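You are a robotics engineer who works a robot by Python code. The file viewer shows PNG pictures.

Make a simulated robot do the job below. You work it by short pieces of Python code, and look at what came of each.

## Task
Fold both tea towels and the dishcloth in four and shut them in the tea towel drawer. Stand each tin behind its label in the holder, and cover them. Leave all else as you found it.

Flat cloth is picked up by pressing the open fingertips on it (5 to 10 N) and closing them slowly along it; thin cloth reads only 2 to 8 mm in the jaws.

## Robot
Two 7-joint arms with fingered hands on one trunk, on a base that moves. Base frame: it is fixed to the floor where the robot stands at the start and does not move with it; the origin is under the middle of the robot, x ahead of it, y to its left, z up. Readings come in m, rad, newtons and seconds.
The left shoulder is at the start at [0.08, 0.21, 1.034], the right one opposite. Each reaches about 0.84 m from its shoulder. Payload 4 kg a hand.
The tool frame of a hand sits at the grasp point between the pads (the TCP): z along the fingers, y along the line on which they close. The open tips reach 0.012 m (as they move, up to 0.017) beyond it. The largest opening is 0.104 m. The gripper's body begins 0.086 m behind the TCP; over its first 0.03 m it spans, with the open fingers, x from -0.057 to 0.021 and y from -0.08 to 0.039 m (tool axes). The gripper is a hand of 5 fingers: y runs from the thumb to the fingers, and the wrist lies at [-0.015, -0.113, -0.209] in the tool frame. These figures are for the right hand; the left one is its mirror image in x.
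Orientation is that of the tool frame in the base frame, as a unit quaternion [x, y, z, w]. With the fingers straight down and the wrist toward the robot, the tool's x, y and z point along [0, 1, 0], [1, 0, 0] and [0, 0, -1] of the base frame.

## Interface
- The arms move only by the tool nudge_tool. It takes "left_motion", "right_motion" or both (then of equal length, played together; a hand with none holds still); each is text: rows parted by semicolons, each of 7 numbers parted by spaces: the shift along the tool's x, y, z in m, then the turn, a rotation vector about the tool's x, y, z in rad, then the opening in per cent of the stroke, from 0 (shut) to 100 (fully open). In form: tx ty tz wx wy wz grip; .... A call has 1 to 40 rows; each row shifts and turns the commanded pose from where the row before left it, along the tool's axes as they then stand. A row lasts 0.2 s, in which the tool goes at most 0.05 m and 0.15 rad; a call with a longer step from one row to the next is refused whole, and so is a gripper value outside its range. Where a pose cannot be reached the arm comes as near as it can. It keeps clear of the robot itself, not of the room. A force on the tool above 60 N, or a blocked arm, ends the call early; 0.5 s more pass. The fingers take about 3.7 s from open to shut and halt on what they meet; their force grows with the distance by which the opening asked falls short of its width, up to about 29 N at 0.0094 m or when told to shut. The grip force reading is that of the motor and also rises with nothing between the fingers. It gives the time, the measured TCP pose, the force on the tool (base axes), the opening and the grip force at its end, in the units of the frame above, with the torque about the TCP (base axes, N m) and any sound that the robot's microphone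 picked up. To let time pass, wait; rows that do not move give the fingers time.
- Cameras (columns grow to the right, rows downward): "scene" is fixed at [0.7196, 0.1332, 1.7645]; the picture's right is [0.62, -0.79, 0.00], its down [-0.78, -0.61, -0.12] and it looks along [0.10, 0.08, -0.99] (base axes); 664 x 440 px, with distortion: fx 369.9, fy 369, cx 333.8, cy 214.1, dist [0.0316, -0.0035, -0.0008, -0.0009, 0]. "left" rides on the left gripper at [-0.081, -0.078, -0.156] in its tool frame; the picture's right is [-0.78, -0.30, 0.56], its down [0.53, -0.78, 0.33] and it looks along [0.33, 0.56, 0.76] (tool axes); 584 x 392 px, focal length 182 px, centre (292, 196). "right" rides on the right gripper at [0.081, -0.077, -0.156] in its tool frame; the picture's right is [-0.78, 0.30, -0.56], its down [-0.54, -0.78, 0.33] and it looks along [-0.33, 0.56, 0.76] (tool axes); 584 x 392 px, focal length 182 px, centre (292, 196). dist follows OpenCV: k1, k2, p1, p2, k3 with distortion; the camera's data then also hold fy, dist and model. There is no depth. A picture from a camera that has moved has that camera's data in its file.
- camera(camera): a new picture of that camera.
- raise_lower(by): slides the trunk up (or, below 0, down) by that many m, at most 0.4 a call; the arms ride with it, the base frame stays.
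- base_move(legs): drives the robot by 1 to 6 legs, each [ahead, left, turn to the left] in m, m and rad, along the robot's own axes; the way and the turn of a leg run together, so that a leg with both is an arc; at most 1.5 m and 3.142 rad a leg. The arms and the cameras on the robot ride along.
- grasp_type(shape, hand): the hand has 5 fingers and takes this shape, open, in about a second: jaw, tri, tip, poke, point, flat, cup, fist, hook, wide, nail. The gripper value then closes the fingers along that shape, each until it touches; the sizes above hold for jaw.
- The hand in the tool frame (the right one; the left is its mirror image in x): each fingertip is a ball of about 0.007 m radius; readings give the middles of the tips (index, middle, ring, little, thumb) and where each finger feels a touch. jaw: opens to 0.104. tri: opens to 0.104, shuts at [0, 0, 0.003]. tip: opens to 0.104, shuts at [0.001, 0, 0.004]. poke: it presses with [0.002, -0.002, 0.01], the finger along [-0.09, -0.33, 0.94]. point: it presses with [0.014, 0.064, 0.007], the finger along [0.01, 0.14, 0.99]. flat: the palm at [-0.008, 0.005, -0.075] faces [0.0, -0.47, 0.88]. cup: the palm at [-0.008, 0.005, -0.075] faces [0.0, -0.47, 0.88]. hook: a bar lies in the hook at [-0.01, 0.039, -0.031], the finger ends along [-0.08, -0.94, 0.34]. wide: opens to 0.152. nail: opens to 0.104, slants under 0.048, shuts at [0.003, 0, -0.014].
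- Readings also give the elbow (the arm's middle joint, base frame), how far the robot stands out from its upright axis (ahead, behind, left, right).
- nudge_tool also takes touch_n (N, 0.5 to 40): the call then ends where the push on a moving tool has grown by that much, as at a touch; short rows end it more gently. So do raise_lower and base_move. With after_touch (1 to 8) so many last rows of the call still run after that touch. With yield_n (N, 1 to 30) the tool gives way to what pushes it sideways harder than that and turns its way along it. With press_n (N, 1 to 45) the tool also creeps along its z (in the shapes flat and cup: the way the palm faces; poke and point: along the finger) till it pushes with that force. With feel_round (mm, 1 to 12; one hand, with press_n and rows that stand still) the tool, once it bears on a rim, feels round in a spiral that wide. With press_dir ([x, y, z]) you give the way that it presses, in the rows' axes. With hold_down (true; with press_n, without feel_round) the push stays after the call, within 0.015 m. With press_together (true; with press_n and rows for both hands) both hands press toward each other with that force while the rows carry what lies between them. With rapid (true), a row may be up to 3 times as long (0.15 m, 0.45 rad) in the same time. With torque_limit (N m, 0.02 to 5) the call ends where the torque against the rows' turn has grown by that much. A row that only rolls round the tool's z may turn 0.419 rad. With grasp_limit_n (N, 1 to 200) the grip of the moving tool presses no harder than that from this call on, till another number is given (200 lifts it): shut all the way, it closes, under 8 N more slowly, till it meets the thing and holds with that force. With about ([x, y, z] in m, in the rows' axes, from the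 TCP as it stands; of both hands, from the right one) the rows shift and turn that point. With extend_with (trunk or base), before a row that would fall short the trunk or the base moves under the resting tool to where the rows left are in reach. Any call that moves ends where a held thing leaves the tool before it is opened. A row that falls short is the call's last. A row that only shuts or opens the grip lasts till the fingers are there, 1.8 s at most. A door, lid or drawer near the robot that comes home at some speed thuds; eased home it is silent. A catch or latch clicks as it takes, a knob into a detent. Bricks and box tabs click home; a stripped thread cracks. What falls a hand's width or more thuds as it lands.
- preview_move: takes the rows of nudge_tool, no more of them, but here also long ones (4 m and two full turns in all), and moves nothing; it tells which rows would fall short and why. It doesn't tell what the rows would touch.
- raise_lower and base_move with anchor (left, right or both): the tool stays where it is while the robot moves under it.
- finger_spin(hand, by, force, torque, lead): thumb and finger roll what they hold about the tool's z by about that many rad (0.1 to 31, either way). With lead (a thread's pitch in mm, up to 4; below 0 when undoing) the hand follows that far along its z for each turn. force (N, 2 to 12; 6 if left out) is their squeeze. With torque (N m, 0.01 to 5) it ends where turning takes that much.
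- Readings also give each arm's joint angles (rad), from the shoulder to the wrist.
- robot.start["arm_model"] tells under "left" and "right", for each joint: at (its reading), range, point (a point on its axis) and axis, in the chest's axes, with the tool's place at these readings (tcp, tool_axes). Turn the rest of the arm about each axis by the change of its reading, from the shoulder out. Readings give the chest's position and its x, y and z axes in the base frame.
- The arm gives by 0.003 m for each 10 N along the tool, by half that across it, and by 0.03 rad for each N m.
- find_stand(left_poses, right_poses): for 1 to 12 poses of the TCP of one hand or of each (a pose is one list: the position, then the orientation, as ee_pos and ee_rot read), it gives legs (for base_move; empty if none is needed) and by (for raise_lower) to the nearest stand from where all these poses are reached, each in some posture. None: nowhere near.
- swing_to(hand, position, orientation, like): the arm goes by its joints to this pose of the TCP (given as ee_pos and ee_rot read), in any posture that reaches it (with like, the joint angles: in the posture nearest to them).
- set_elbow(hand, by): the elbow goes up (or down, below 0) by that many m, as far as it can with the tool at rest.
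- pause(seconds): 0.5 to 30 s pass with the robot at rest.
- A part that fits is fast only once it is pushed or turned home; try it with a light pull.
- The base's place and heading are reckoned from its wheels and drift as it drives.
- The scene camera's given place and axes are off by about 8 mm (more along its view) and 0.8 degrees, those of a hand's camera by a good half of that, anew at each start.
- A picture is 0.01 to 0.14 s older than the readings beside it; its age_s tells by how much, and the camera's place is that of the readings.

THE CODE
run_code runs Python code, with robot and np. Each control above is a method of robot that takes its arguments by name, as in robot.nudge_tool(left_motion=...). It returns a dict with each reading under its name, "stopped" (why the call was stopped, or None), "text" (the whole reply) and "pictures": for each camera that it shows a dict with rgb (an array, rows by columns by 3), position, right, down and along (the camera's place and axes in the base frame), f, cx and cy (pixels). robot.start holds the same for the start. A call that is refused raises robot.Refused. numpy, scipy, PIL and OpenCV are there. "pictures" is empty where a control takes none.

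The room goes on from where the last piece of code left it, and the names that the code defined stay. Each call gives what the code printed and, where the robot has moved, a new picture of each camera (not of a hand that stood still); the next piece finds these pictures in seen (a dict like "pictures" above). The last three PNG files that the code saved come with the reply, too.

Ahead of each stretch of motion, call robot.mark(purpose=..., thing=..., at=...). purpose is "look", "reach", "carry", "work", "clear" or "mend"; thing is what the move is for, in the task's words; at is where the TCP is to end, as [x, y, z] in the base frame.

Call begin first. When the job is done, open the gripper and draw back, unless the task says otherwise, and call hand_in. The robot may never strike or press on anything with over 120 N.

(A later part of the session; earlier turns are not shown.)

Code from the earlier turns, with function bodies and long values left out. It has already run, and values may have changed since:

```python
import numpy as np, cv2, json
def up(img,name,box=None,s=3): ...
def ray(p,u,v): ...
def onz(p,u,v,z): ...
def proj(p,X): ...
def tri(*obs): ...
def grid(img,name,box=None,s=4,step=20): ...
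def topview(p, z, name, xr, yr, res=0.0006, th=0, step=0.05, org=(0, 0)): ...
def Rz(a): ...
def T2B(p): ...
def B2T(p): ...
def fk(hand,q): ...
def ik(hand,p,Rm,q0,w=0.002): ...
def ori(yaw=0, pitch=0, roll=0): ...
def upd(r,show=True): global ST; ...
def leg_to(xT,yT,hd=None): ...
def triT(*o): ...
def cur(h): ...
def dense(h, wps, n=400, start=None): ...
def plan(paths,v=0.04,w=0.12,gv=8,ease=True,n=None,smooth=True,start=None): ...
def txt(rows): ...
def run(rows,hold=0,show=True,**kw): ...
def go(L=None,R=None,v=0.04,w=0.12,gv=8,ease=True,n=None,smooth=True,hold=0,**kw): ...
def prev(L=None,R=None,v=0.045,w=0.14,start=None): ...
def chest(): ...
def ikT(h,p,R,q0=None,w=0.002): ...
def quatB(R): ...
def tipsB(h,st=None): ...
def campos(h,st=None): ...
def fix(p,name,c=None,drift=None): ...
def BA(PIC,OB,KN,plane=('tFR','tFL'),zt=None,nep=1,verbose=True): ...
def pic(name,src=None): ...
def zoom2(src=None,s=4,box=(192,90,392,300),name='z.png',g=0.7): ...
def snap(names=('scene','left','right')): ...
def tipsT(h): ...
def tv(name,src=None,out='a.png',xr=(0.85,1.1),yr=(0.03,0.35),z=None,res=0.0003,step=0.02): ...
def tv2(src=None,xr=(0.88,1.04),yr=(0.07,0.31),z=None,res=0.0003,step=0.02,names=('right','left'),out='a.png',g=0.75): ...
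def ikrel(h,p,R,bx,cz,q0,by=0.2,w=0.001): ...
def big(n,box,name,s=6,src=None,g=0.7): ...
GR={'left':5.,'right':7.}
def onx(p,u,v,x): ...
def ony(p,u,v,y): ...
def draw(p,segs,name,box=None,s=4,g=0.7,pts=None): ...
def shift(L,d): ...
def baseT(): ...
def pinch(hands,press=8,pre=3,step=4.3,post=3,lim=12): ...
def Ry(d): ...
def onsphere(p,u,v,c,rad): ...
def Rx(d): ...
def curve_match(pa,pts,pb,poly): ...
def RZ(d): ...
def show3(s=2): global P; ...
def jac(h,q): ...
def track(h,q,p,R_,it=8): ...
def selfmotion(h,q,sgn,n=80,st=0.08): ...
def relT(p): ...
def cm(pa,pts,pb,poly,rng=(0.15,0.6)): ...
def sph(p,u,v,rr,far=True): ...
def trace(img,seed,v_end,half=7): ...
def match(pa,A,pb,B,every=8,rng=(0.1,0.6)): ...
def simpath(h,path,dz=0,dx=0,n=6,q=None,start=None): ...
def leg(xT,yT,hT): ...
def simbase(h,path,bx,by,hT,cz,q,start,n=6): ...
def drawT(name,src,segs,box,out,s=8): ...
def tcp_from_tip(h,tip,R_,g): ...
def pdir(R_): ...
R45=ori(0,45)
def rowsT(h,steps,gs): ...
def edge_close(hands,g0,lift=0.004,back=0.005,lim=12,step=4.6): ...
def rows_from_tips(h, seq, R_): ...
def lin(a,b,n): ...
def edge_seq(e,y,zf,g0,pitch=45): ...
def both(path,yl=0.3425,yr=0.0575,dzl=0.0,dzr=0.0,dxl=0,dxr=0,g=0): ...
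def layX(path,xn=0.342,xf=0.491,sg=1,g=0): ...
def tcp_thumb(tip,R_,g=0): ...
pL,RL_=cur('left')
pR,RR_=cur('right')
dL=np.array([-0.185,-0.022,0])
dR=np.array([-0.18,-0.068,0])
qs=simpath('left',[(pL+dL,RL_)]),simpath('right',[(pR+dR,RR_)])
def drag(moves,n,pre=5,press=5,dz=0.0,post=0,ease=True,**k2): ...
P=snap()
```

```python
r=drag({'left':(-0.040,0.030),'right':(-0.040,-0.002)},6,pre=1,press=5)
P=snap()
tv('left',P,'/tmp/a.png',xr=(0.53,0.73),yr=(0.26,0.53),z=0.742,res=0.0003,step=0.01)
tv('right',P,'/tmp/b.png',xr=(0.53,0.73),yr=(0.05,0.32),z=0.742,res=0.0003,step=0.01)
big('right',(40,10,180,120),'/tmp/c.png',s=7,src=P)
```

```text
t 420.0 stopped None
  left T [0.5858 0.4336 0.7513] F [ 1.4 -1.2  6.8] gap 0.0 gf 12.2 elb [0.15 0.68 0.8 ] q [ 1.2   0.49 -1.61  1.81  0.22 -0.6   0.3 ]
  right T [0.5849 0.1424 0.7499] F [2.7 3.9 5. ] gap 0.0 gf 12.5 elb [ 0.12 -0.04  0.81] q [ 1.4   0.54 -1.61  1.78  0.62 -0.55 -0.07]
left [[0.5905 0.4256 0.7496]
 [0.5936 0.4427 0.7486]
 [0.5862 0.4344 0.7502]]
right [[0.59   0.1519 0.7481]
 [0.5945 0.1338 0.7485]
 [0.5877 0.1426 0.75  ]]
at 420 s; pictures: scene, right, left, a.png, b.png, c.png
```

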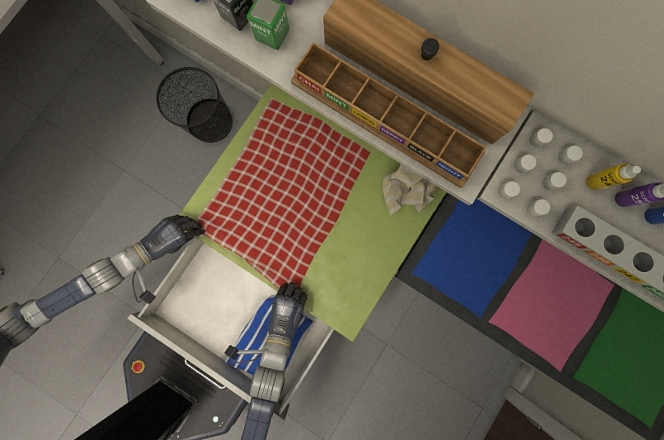

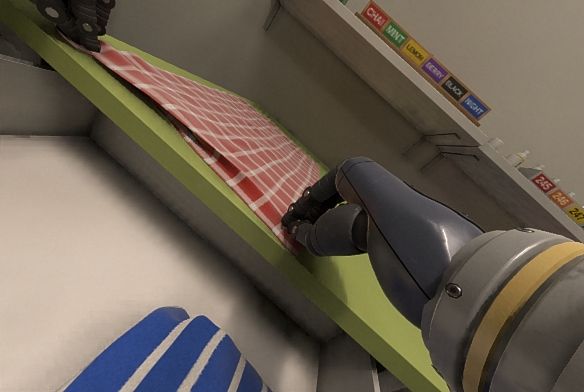

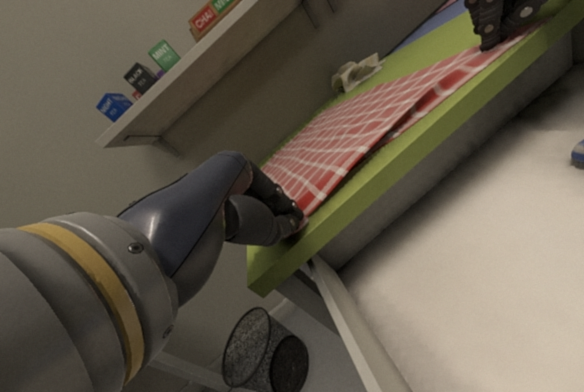

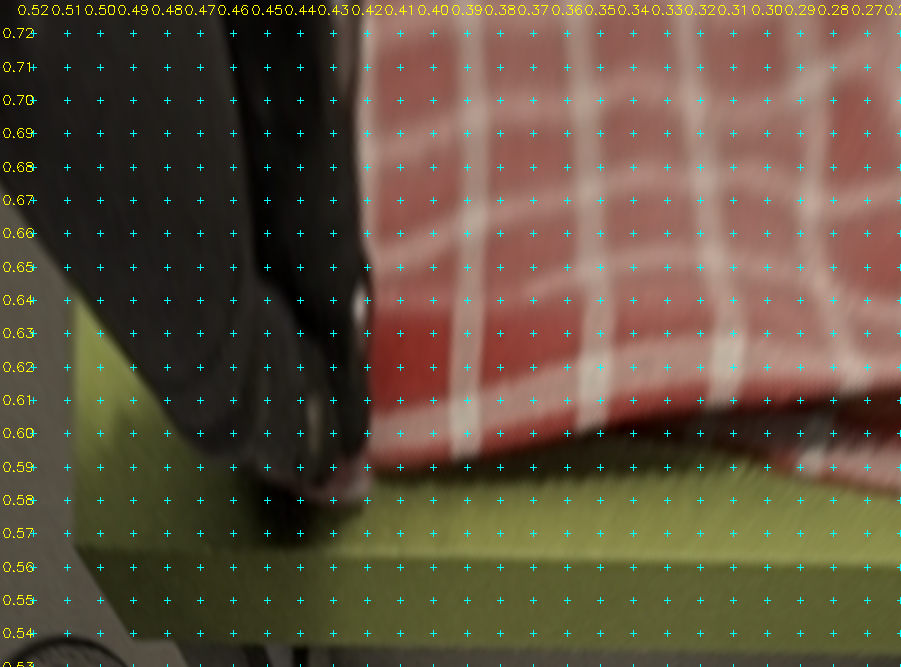

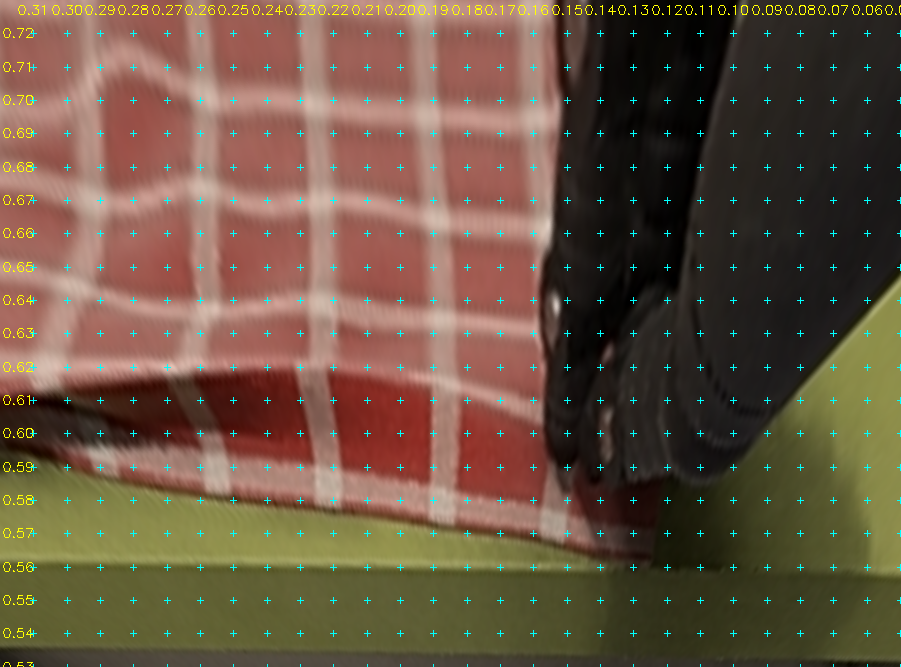

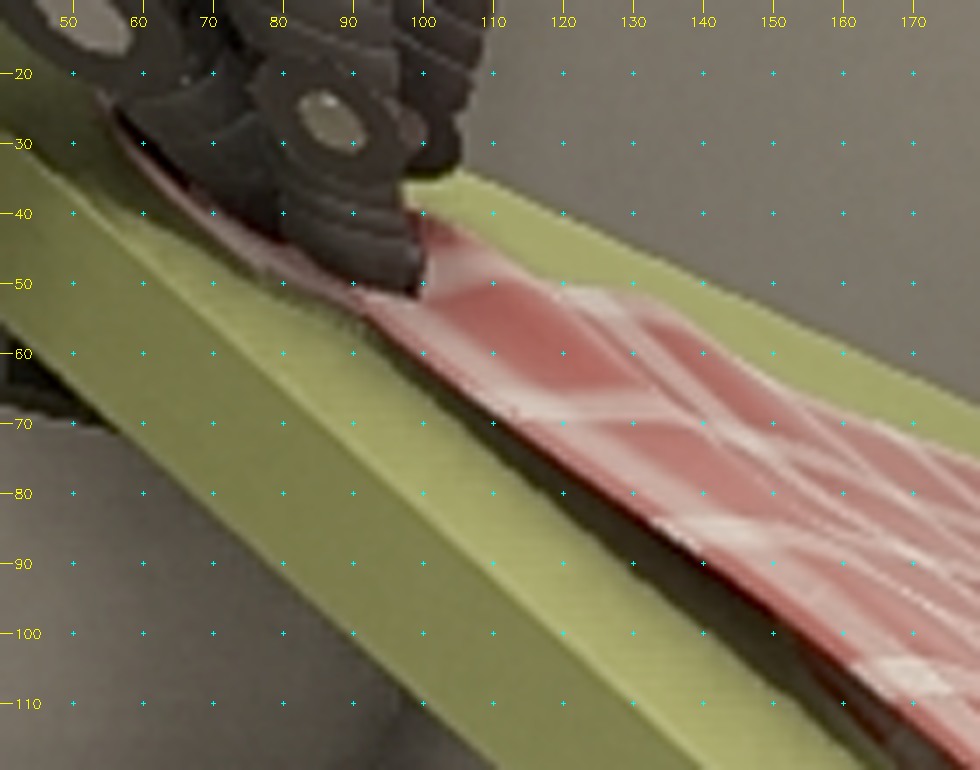

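```python
tv('scene',P,'/tmp/a.png',xr=(0.52,1.1),yr=(0.05,0.55),z=0.745,res=0.0006)
big('left',(280,40,500,250),'/tmp/b.png',s=5,src=P)
big('right',(80,30,310,270),'/tmp/c.png',s=4,src=P)
```

```text
at 420 s; pictures: a.png, b.png, c.png
```

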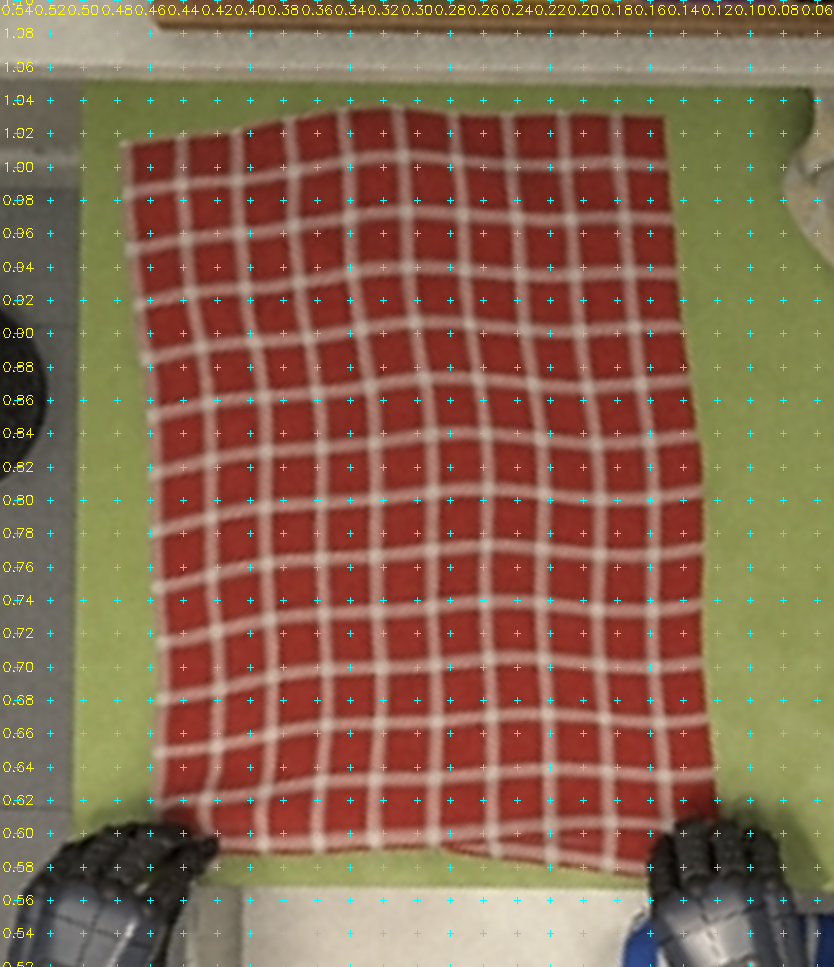

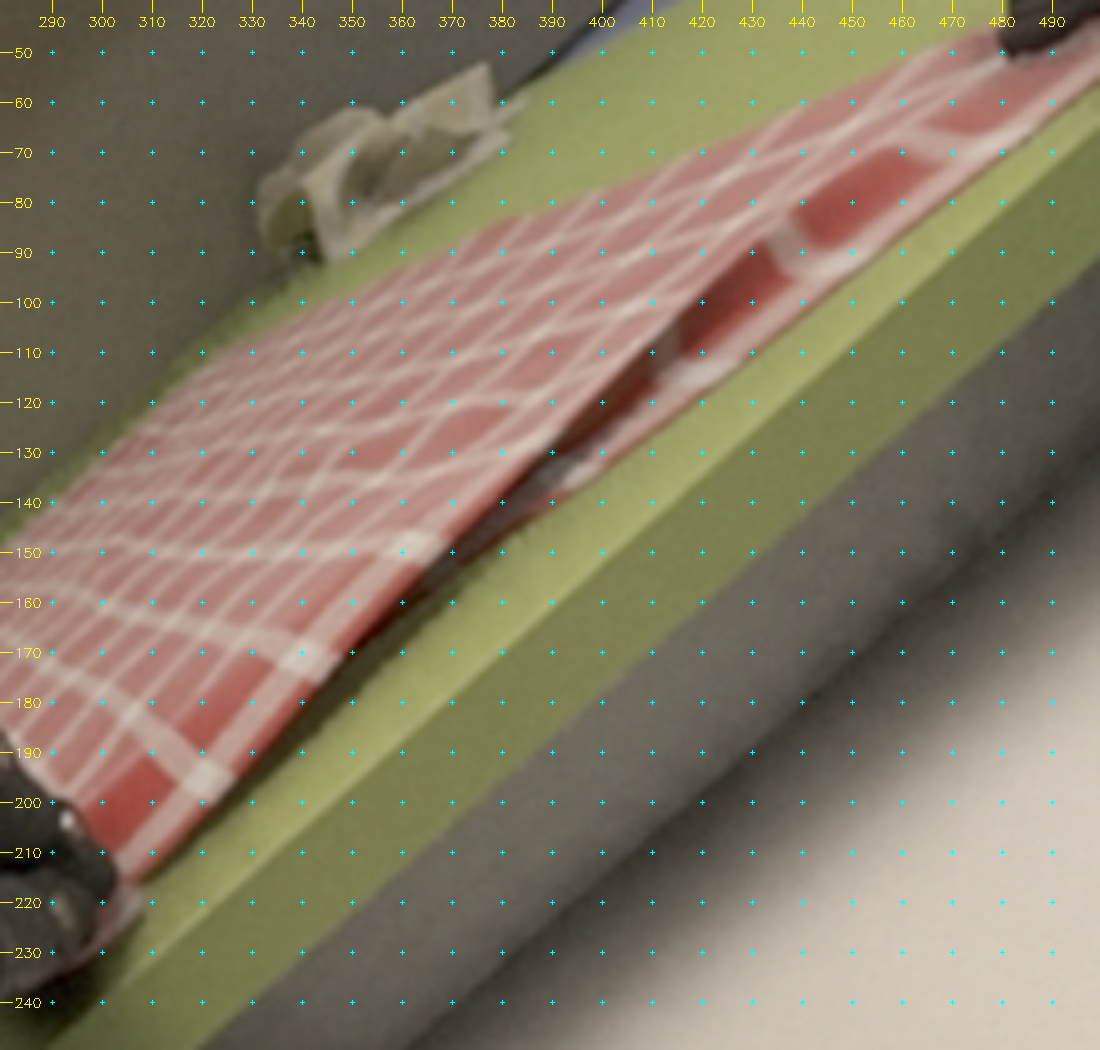

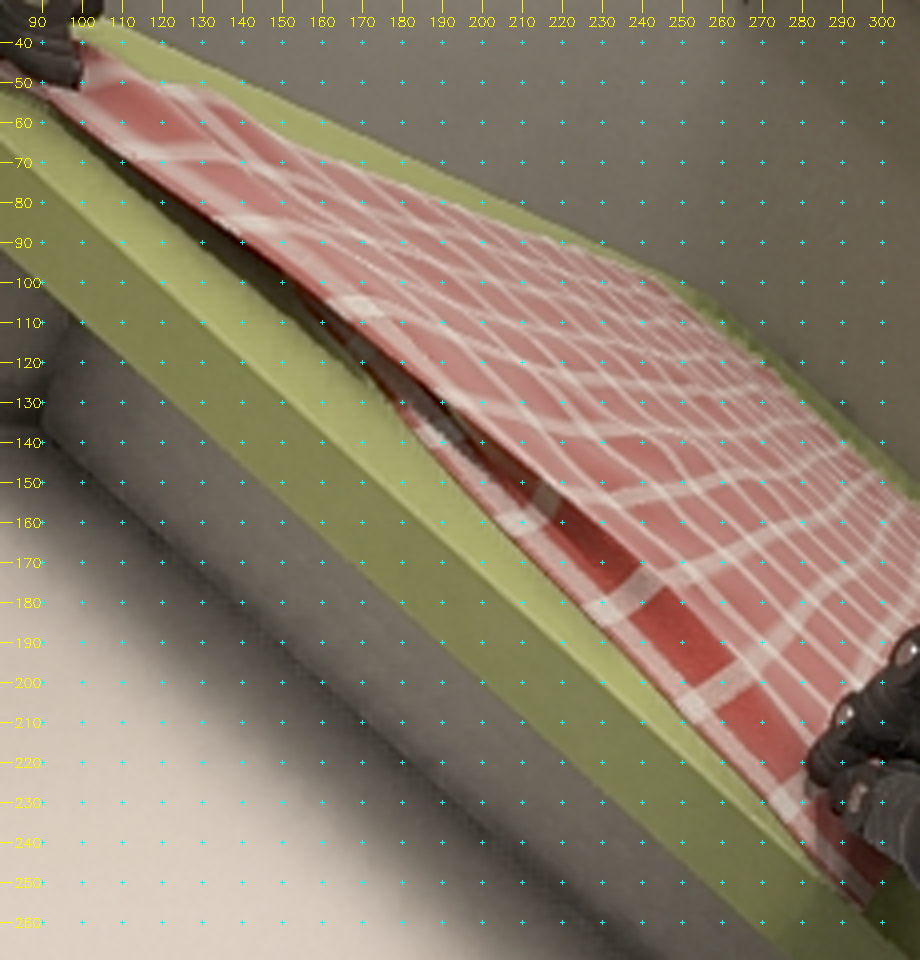

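```python
robot.mark(purpose='work',thing='red tea towel: roll out the tucked hem',at=T2B([0.69,0.435,0.751]).tolist())
RL_=ori(-12,30)
r=go(L=[((0.589,0.4336,0.772),ori(-18,30),0),((0.62,0.432,0.778),ori(-14,30),0),((0.64,0.432,0.764),RL_,0)],v=0.02)
P=snap()
tv('scene',P,'/tmp/a.png',xr=(0.52,0.8),yr=(0.05,0.55),z=0.745,res=0.0005)
big('left',(220,100,440,310),'/tmp/b.png',s=4,src=P)
big('right',(40,10,240,170),'/tmp/c.png',s=5,src=P)
```

```text
t 422.4 stopped None
  left T [0.6415 0.4345 0.7611] F [-2.1  1.4  1.3] gap 0.0 gf 3.3 elb [0.21 0.65 0.8 ] q [ 0.79  0.52 -1.26  1.66  0.01 -0.73  0.53]
  right T [0.5851 0.1418 0.7499] F [2.1 2.4 5.2] gap 0.0 gf 11.4 elb [ 0.12 -0.04  0.81] q [ 1.4   0.54 -1.61  1.78  0.62 -0.56 -0.07]
  >> ["left joints allow a turn about the tool's z of: [0.698, -3.142]"]
at 422 s; pictures: scene, left, a.png, b.png, c.png
```

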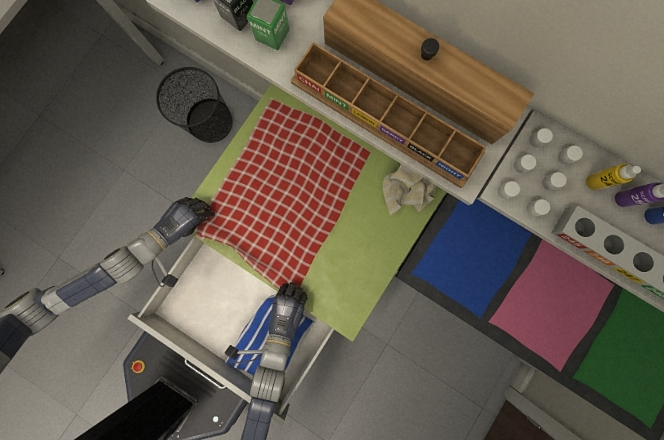

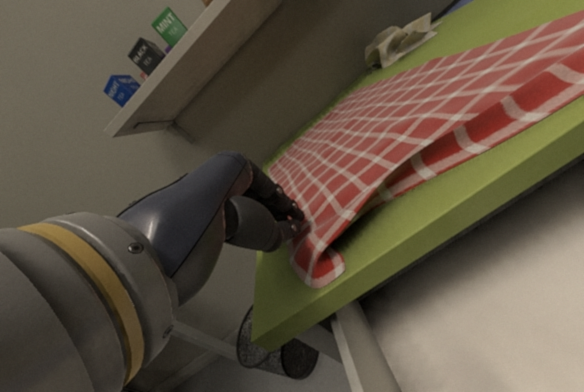

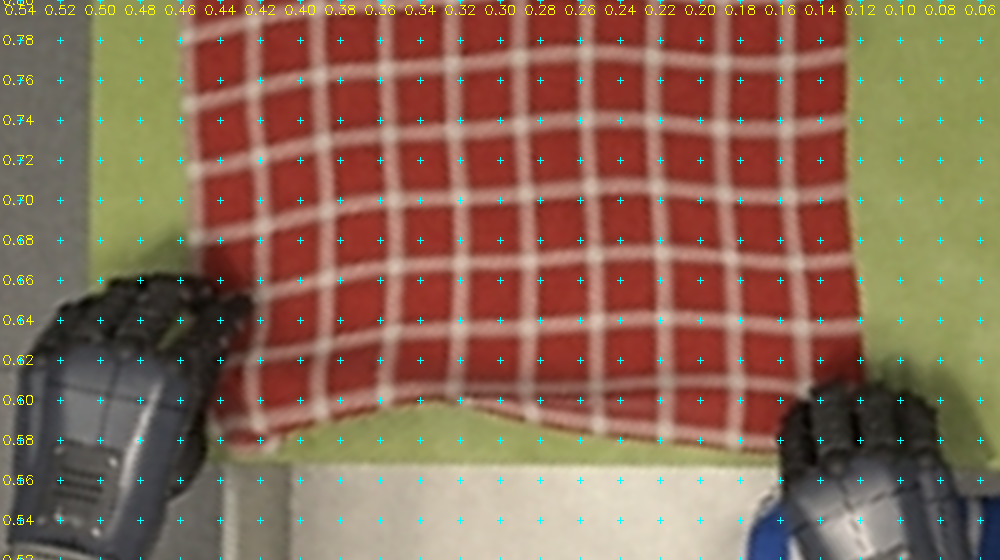

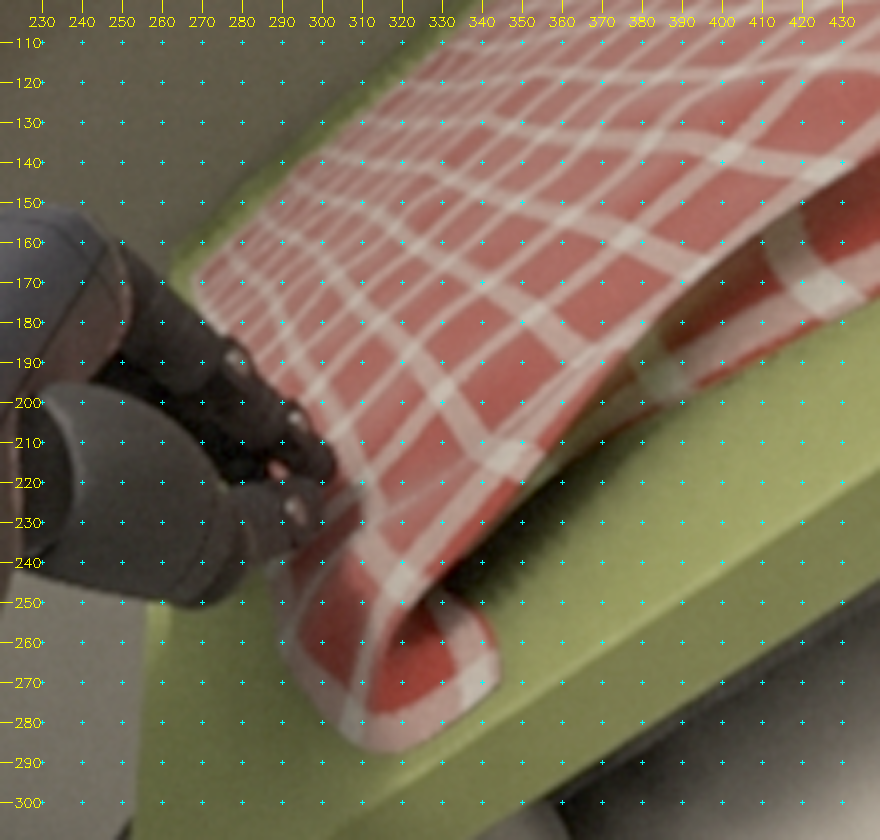

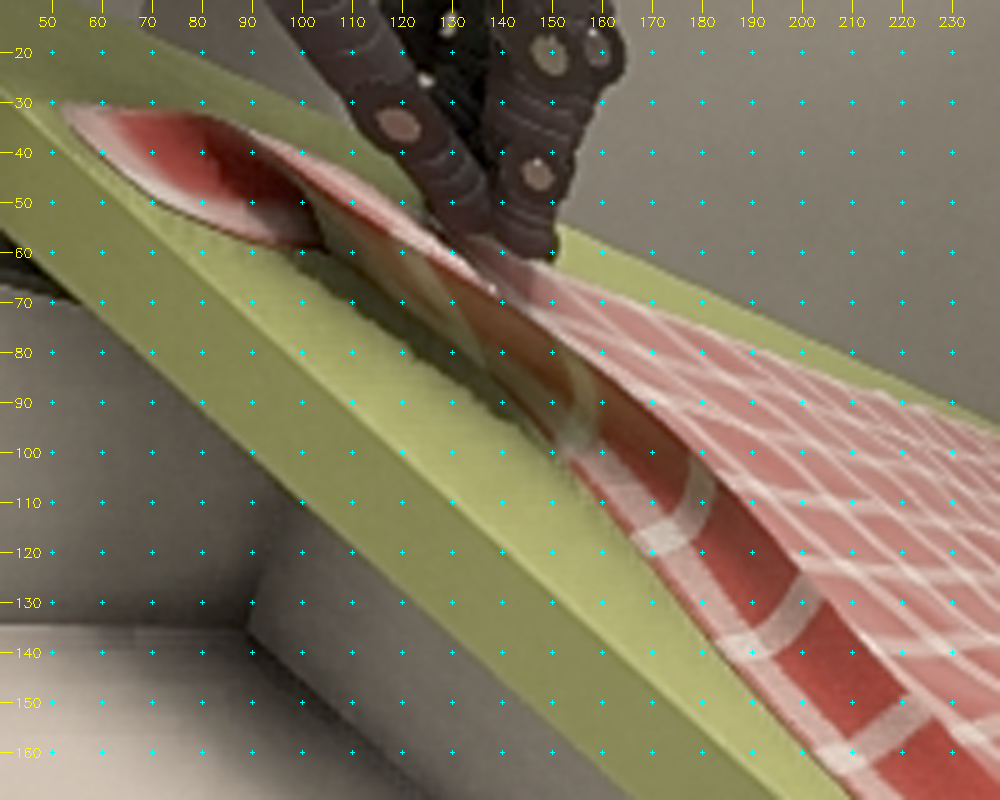

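```python
r=go(L=[((0.643,0.433,0.754),RL_,0)],v=0.01,ease=False)
r=drag({'left':(0.042,0.004)},6,pre=2,press=4,dz=-0.002)
P=snap()
tv('scene',P,'/tmp/a.png',xr=(0.52,0.8),yr=(0.05,0.55),z=0.745,res=0.0005)
big('left',(220,140,460,350),'/tmp/b.png',s=4,src=P)
big('right',(40,10,280,210),'/tmp/c.png',s=4,src=P)
```

```text
t 423.1 stopped None
  left T [0.6431 0.4328 0.7539] F [0.1 1.7 0.5] gap 0.0 gf 3.3 elb [0.2  0.65 0.8 ] q [ 0.79  0.5  -1.26  1.64 -0.02 -0.7   0.53]
  right T [0.585  0.1418 0.7499] F [2.2 2.5 5.4] gap 0.0 gf 11.6 elb [ 0.12 -0.04  0.81] q [ 1.4   0.54 -1.61  1.78  0.62 -0.56 -0.07]
  >> ["left joints allow a turn about the tool's z of: [5.76, -3.142]"]
t 425.2 stopped None
  left T [0.6845 0.4367 0.7513] F [-1.1  1.4  2.5] gap 0.0 gf 12.0 elb [0.24 0.65 0.82] q [ 0.66  0.62 -1.18  1.48  0.04 -0.63  0.57]
  right T [0.5849 0.1418 0.7499] F [2.6 2.3 4.7] gap 0.0 gf 12.1 elb [ 0.12 -0.04  0.81] q [ 1.4   0.54 -1.61  1.78  0.62 -0.56 -0.07]
left [[0.6884 0.4285 0.7495]
 [0.6922 0.4476 0.7494]
 [0.6857 0.4384 0.7493]]
at 425 s; pictures: scene, left, a.png, b.png, c.png
```

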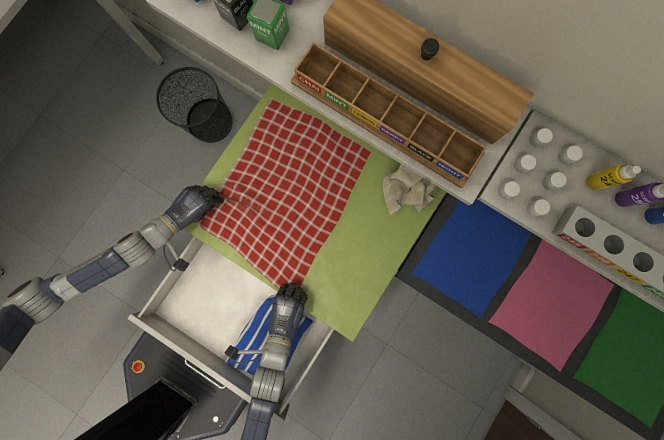

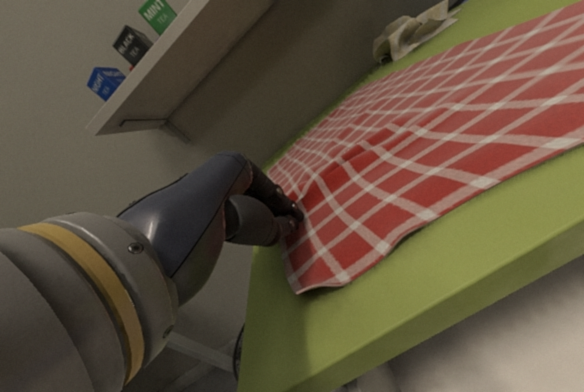

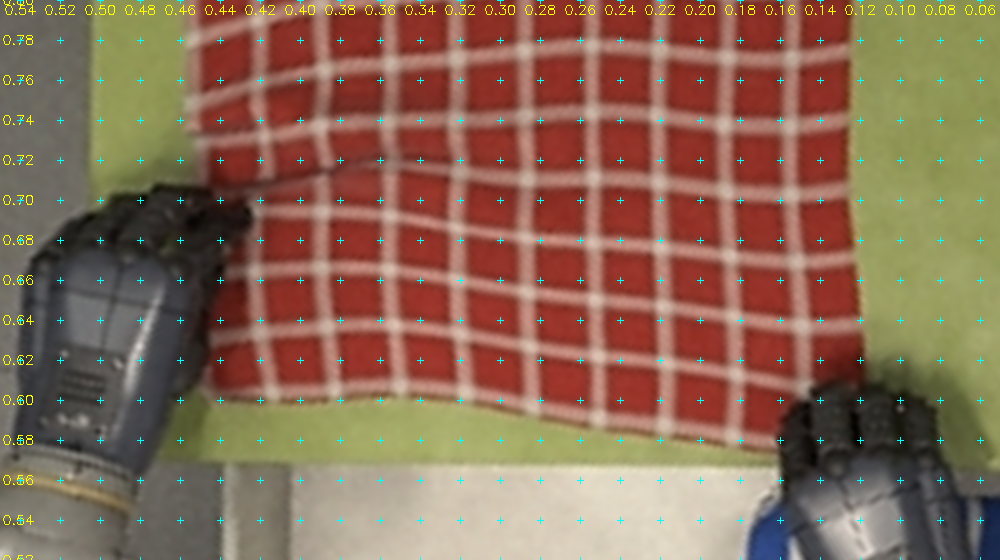

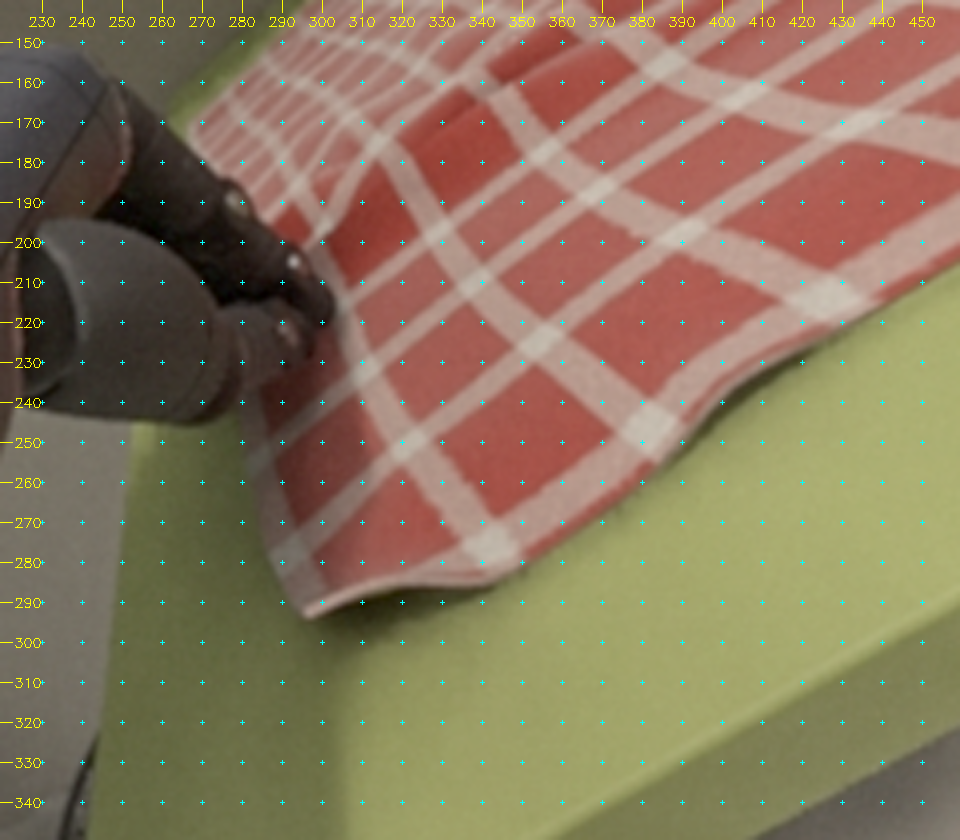

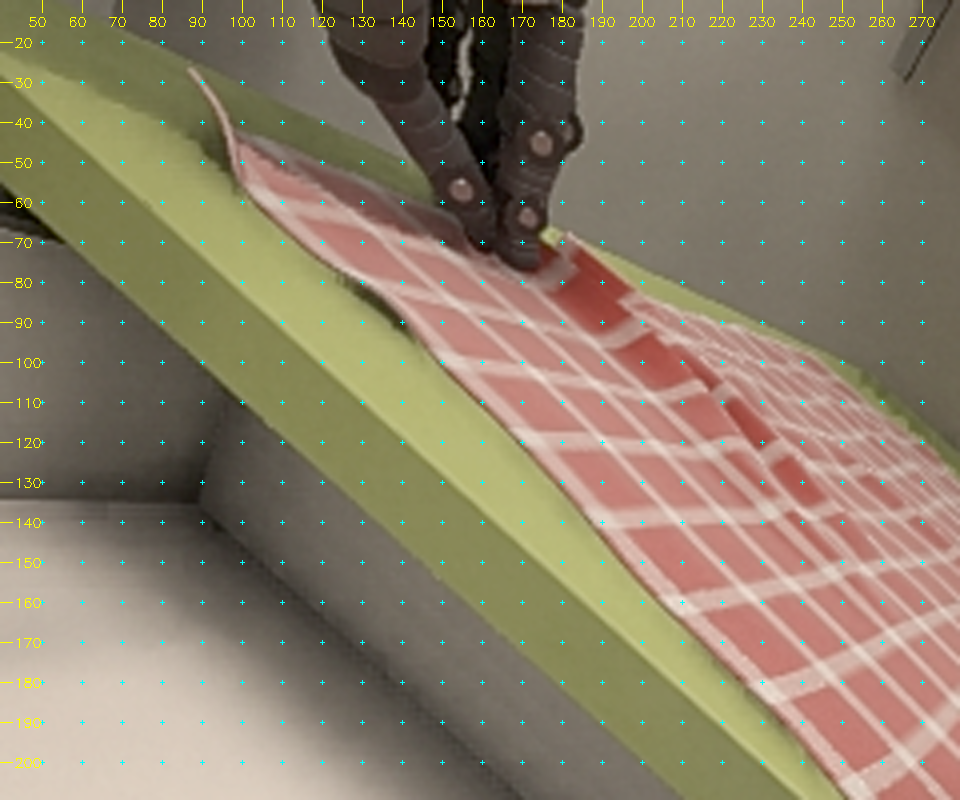

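```python
tv('scene',P,'/tmp/a.png',xr=(0.25,0.65),yr=(-0.08,0.55),z=0.703,res=0.0006)
tv('left',P,'/tmp/b.png',xr=(0.53,0.73),yr=(0.26,0.53),z=0.742,res=0.0003,step=0.01)
```

```text
at 425 s; pictures: a.png, b.png
```

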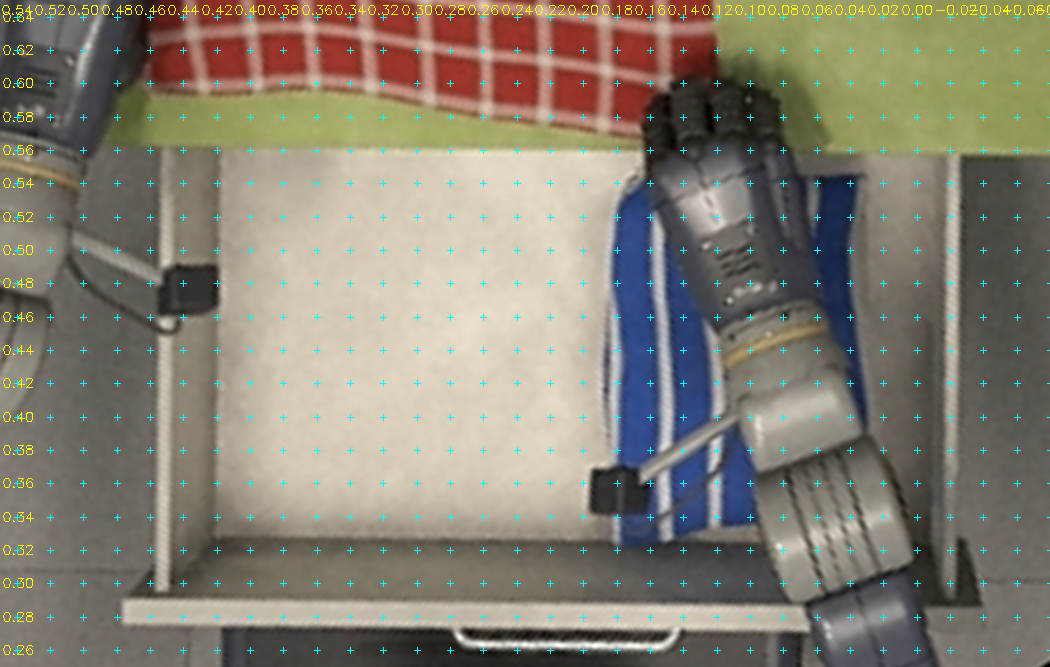

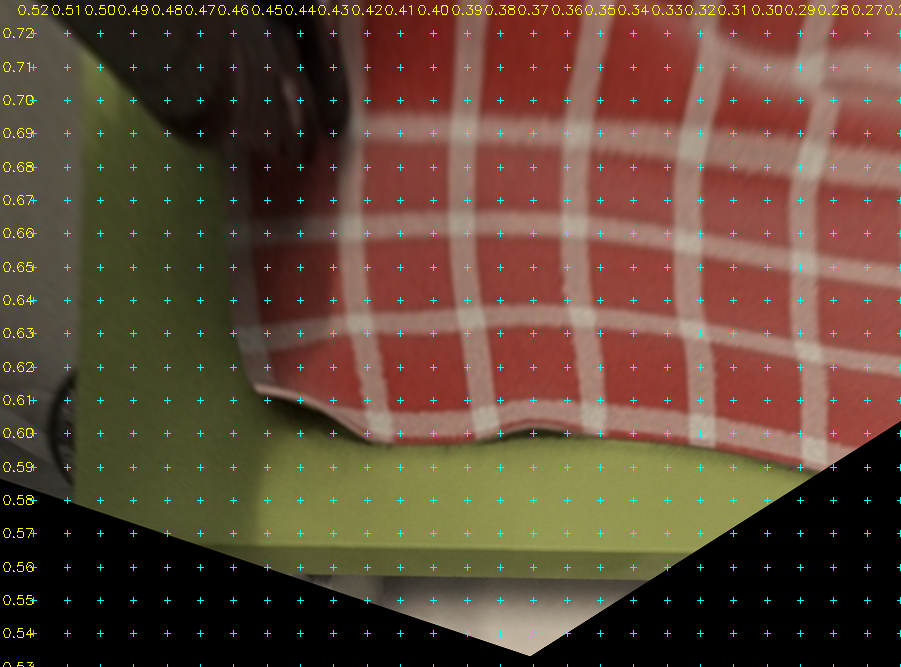

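```python
yL,yR=0.427,0.149
robot.mark(purpose='reach',thing='red tea towel: corners at the table edge',at=T2B(tcp_from_tip('left',(0.58,yL,0.7465),R45,40)).tolist())
r=upd(robot.raise_lower(by=0.11))
gL,gR=88,54
Lp=[(tcp_from_tip('left',(0.635,yL,0.84),ori(-5,38),50),ori(-5,38),50),(tcp_from_tip('left',(0.62,yL,0.80),R45,gL),R45,gL),(tcp_from_tip('left',(0.621,yL,0.765),R45,gL),R45,gL)]
Rp=[(tcp_from_tip('right',(0.588,yR,0.835),ori(8,38),30),ori(8,38),30),(tcp_from_tip('right',(0.59,yR,0.795),R45,gR),R45,gR),(tcp_from_tip('right',(0.592,yR,0.762),R45,gR),R45,gR)]
r=prev(L=Lp,R=Rp);print(np.round(simpath('left',Lp),2),np.round(simpath('right',Rp),2))
if 'fall short' not in r['text']:
    r=go(L=Lp,R=Rp,v=0.025,gv=6)
    print(tipsT('left'),tipsT('right'))
    P=snap()
    tv('left',P,'/tmp/a.png',xr=(0.53,0.68),yr=(0.30,0.50),z=0.742,res=0.00025,step=0.01)
    tv('right',P,'/tmp/b.png',xr=(0.53,0.68),yr=(0.08,0.28),z=0.742,res=0.00025,step=0.01)
```

```text
t 427.1 stopped None
  left T [0.6858 0.4372 0.8583] F [-1.9  3.4 -0.4] gap 0.0 gf 3.1 elb [0.24 0.65 0.93] q [ 0.67  0.61 -1.18  1.47  0.04 -0.62  0.58]
  right T [0.5857 0.1411 0.8565] F [0.8 0.4 0.1] gap 0.0 gf 2.6 elb [ 0.12 -0.04  0.92] q [ 1.41  0.54 -1.62  1.78  0.61 -0.55 -0.07]
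every row is in reach
left fingertips at the last pose, as now bent (base frame): [[0.547, 0.47, 0.73], [0.546, 0.489, 0.731], [0.541, 0.504, 0.733], [0.533, 0.519, 0.744], [0.539, 0.479, 0.727]]
right fingertips at the last pose, as now bent (base frame): [[0.556, 0.207, 0.74], [0.556, 0.187, 0.74], [0.556, 0.172, 0.742], [0.549, 0.155, 0.753], [0.549, 0.197, 0.738]]
[[ 0.67  0.62 -1.18  1.46  0.04 -0.61  0.58]
 [ 0.91  0.03 -1.19  1.64 -0.5  -0.39  0.54]
 [ 1.34 -0.49 -1.09  1.44 -1.07  0.24  0.58]
 [ 1.47 -0.52 -1.08  1.3  -1.04  0.38  0.47]] [[ 1.4   0.54 -1.61  1.78  0.61 -0.56 -0.07]
 [ 2.1   0.25 -2.24  1.77  0.13 -0.3   0.07]
 [ 3.62  0.23 -3.58  1.56 -0.55  0.09  0.45]
 [ 3.81  0.22 -3.72  1.42 -0.49  0.2   0.35]]
t 432.3 stopped None
  left T [0.5811 0.4272 0.7318] F [-0.8  3.8 -0.2] gap 0.0907 gf 0.2 elb [0.08 0.39 0.91] q [ 1.42 -0.49 -1.1   1.31 -0.92  0.34  0.4 ]
  right T [0.5648 0.149  0.7399] F [0.9 0.9 0.7] gap 0.0544 gf 0.0 elb [ 0.09 -0.02  0.91] q [ 1.6   0.42 -2.24  1.42 -1.6  -0.58  2.1 ]
  >> ["left joints allow a turn about the tool's z of: [5.585, -1.745]", "right joints allow a turn about the tool's z of: [2.094, -1.92]"]
[[0.6209 0.4211 0.7657]
 [0.6216 0.4378 0.7669]
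 [0.6186 0.4551 0.77  ]
 [0.606  0.4705 0.7809]
 [0.5449 0.4278 0.6909]] [[0.5924 0.1545 0.7608]
 [0.5923 0.1385 0.7617]
 [0.5897 0.1215 0.7646]
 [0.5833 0.106  0.7755]
 [0.5406 0.1485 0.7124]]
at 432 s; pictures: scene, right, left, a.png, b.png
```

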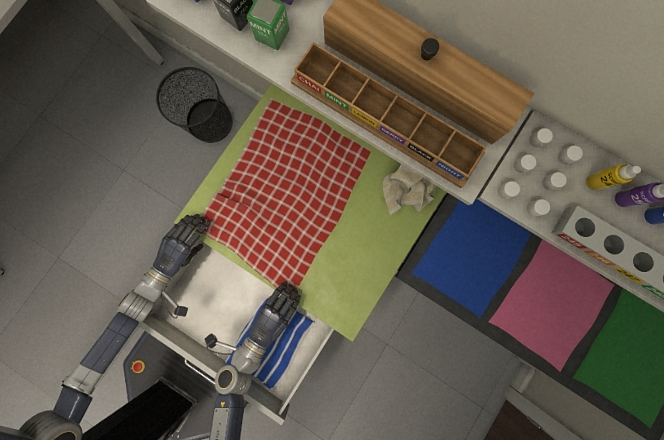

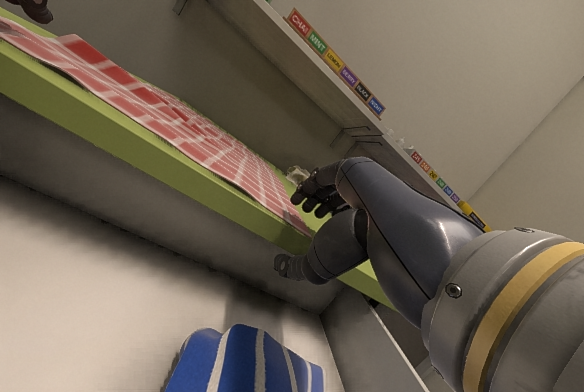

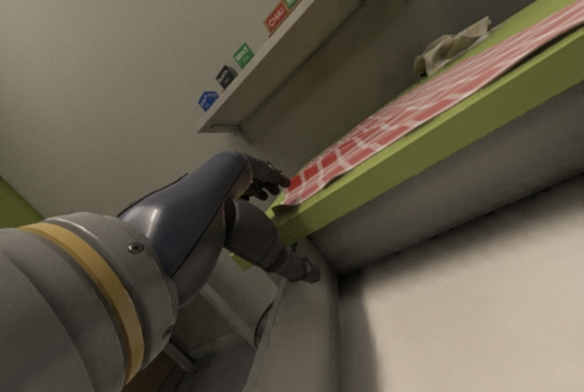

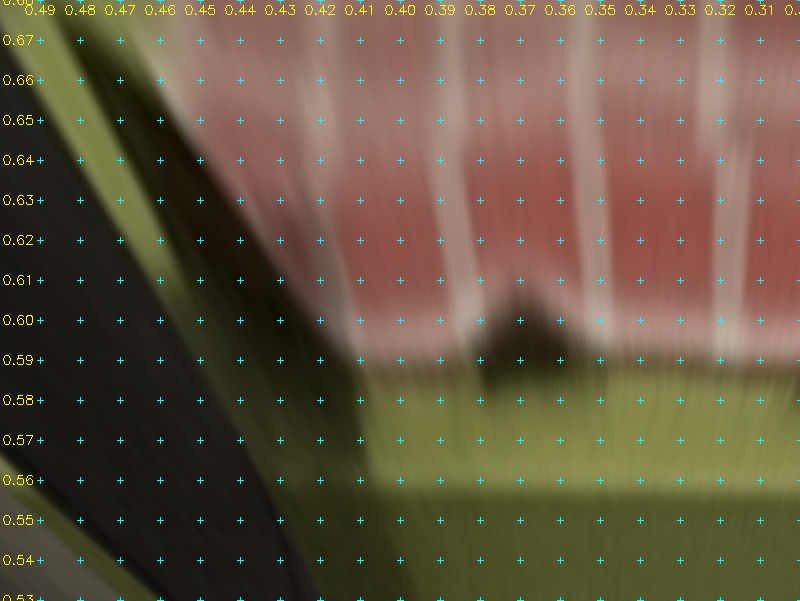

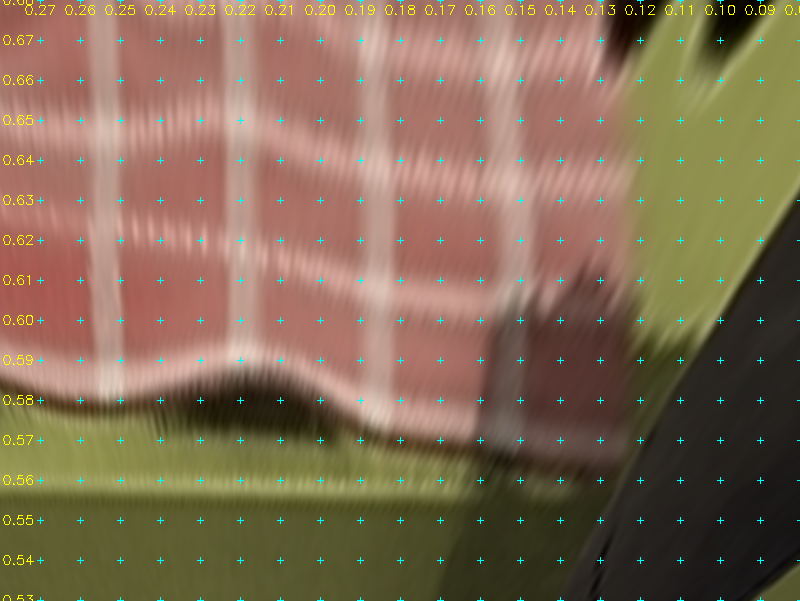

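```python
eL,eR=0.5640,0.5595
kw={}
for h,e,y,x0,g0,z0 in [('left',eL,yL,0.622,gL,0.765),('right',eR,yR,0.592,gR,0.762)]:
    seq=[((x0,y,z),g0) for z in (0.756,0.750,0.7472,0.7465,0.7465)]
    seq+=[(p,float(g)) for p,g in zip(lin((x0,y,0.7465),(e+0.015,y,0.7465),10),lin(g0,40,10))]
    kw[h+'_motion']=rows_from_tips(h,seq,R45)
robot.mark(purpose='work',thing='red tea towel: hem over the table edge',at=T2B(tcp_from_tip('left',(0.579,yL,0.7465),R45,40)).tolist())
r=upd(robot.nudge_tool(**kw))
print(tipsT('left'),tipsT('right'))
P=snap()
big('left',(220,140,400,320),'/tmp/a.png',s=5,src=P)
big('right',(190,140,370,320),'/tmp/b.png',s=5,src=P)
```

```text
t 435.8 stopped None
  left T [0.5577 0.4268 0.7295] F [1.2 1.1 2.7] gap 0.0433 gf 5.9 elb [0.06 0.39 0.92] q [ 1.3  -0.52 -0.96  1.35 -0.92  0.38  0.39]
  right T [0.5529 0.149  0.7301] F [2.6 0.8 2.2] gap 0.0424 gf 0.0 elb [ 0.1  -0.03  0.92] q [ 1.55  0.48 -2.3   1.4  -1.58 -0.67  2.16]
[[0.5814 0.421  0.7475]
 [0.5824 0.4374 0.7485]
 [0.5779 0.4536 0.7491]
 [0.5697 0.4704 0.7587]
 [0.5406 0.426  0.7069]] [[0.5758 0.1553 0.7478]
 [0.5766 0.138  0.7478]
 [0.5728 0.1211 0.7488]
 [0.5652 0.1052 0.7592]
 [0.5364 0.1486 0.7094]]
at 436 s; pictures: scene, right, left, a.png, b.png
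```

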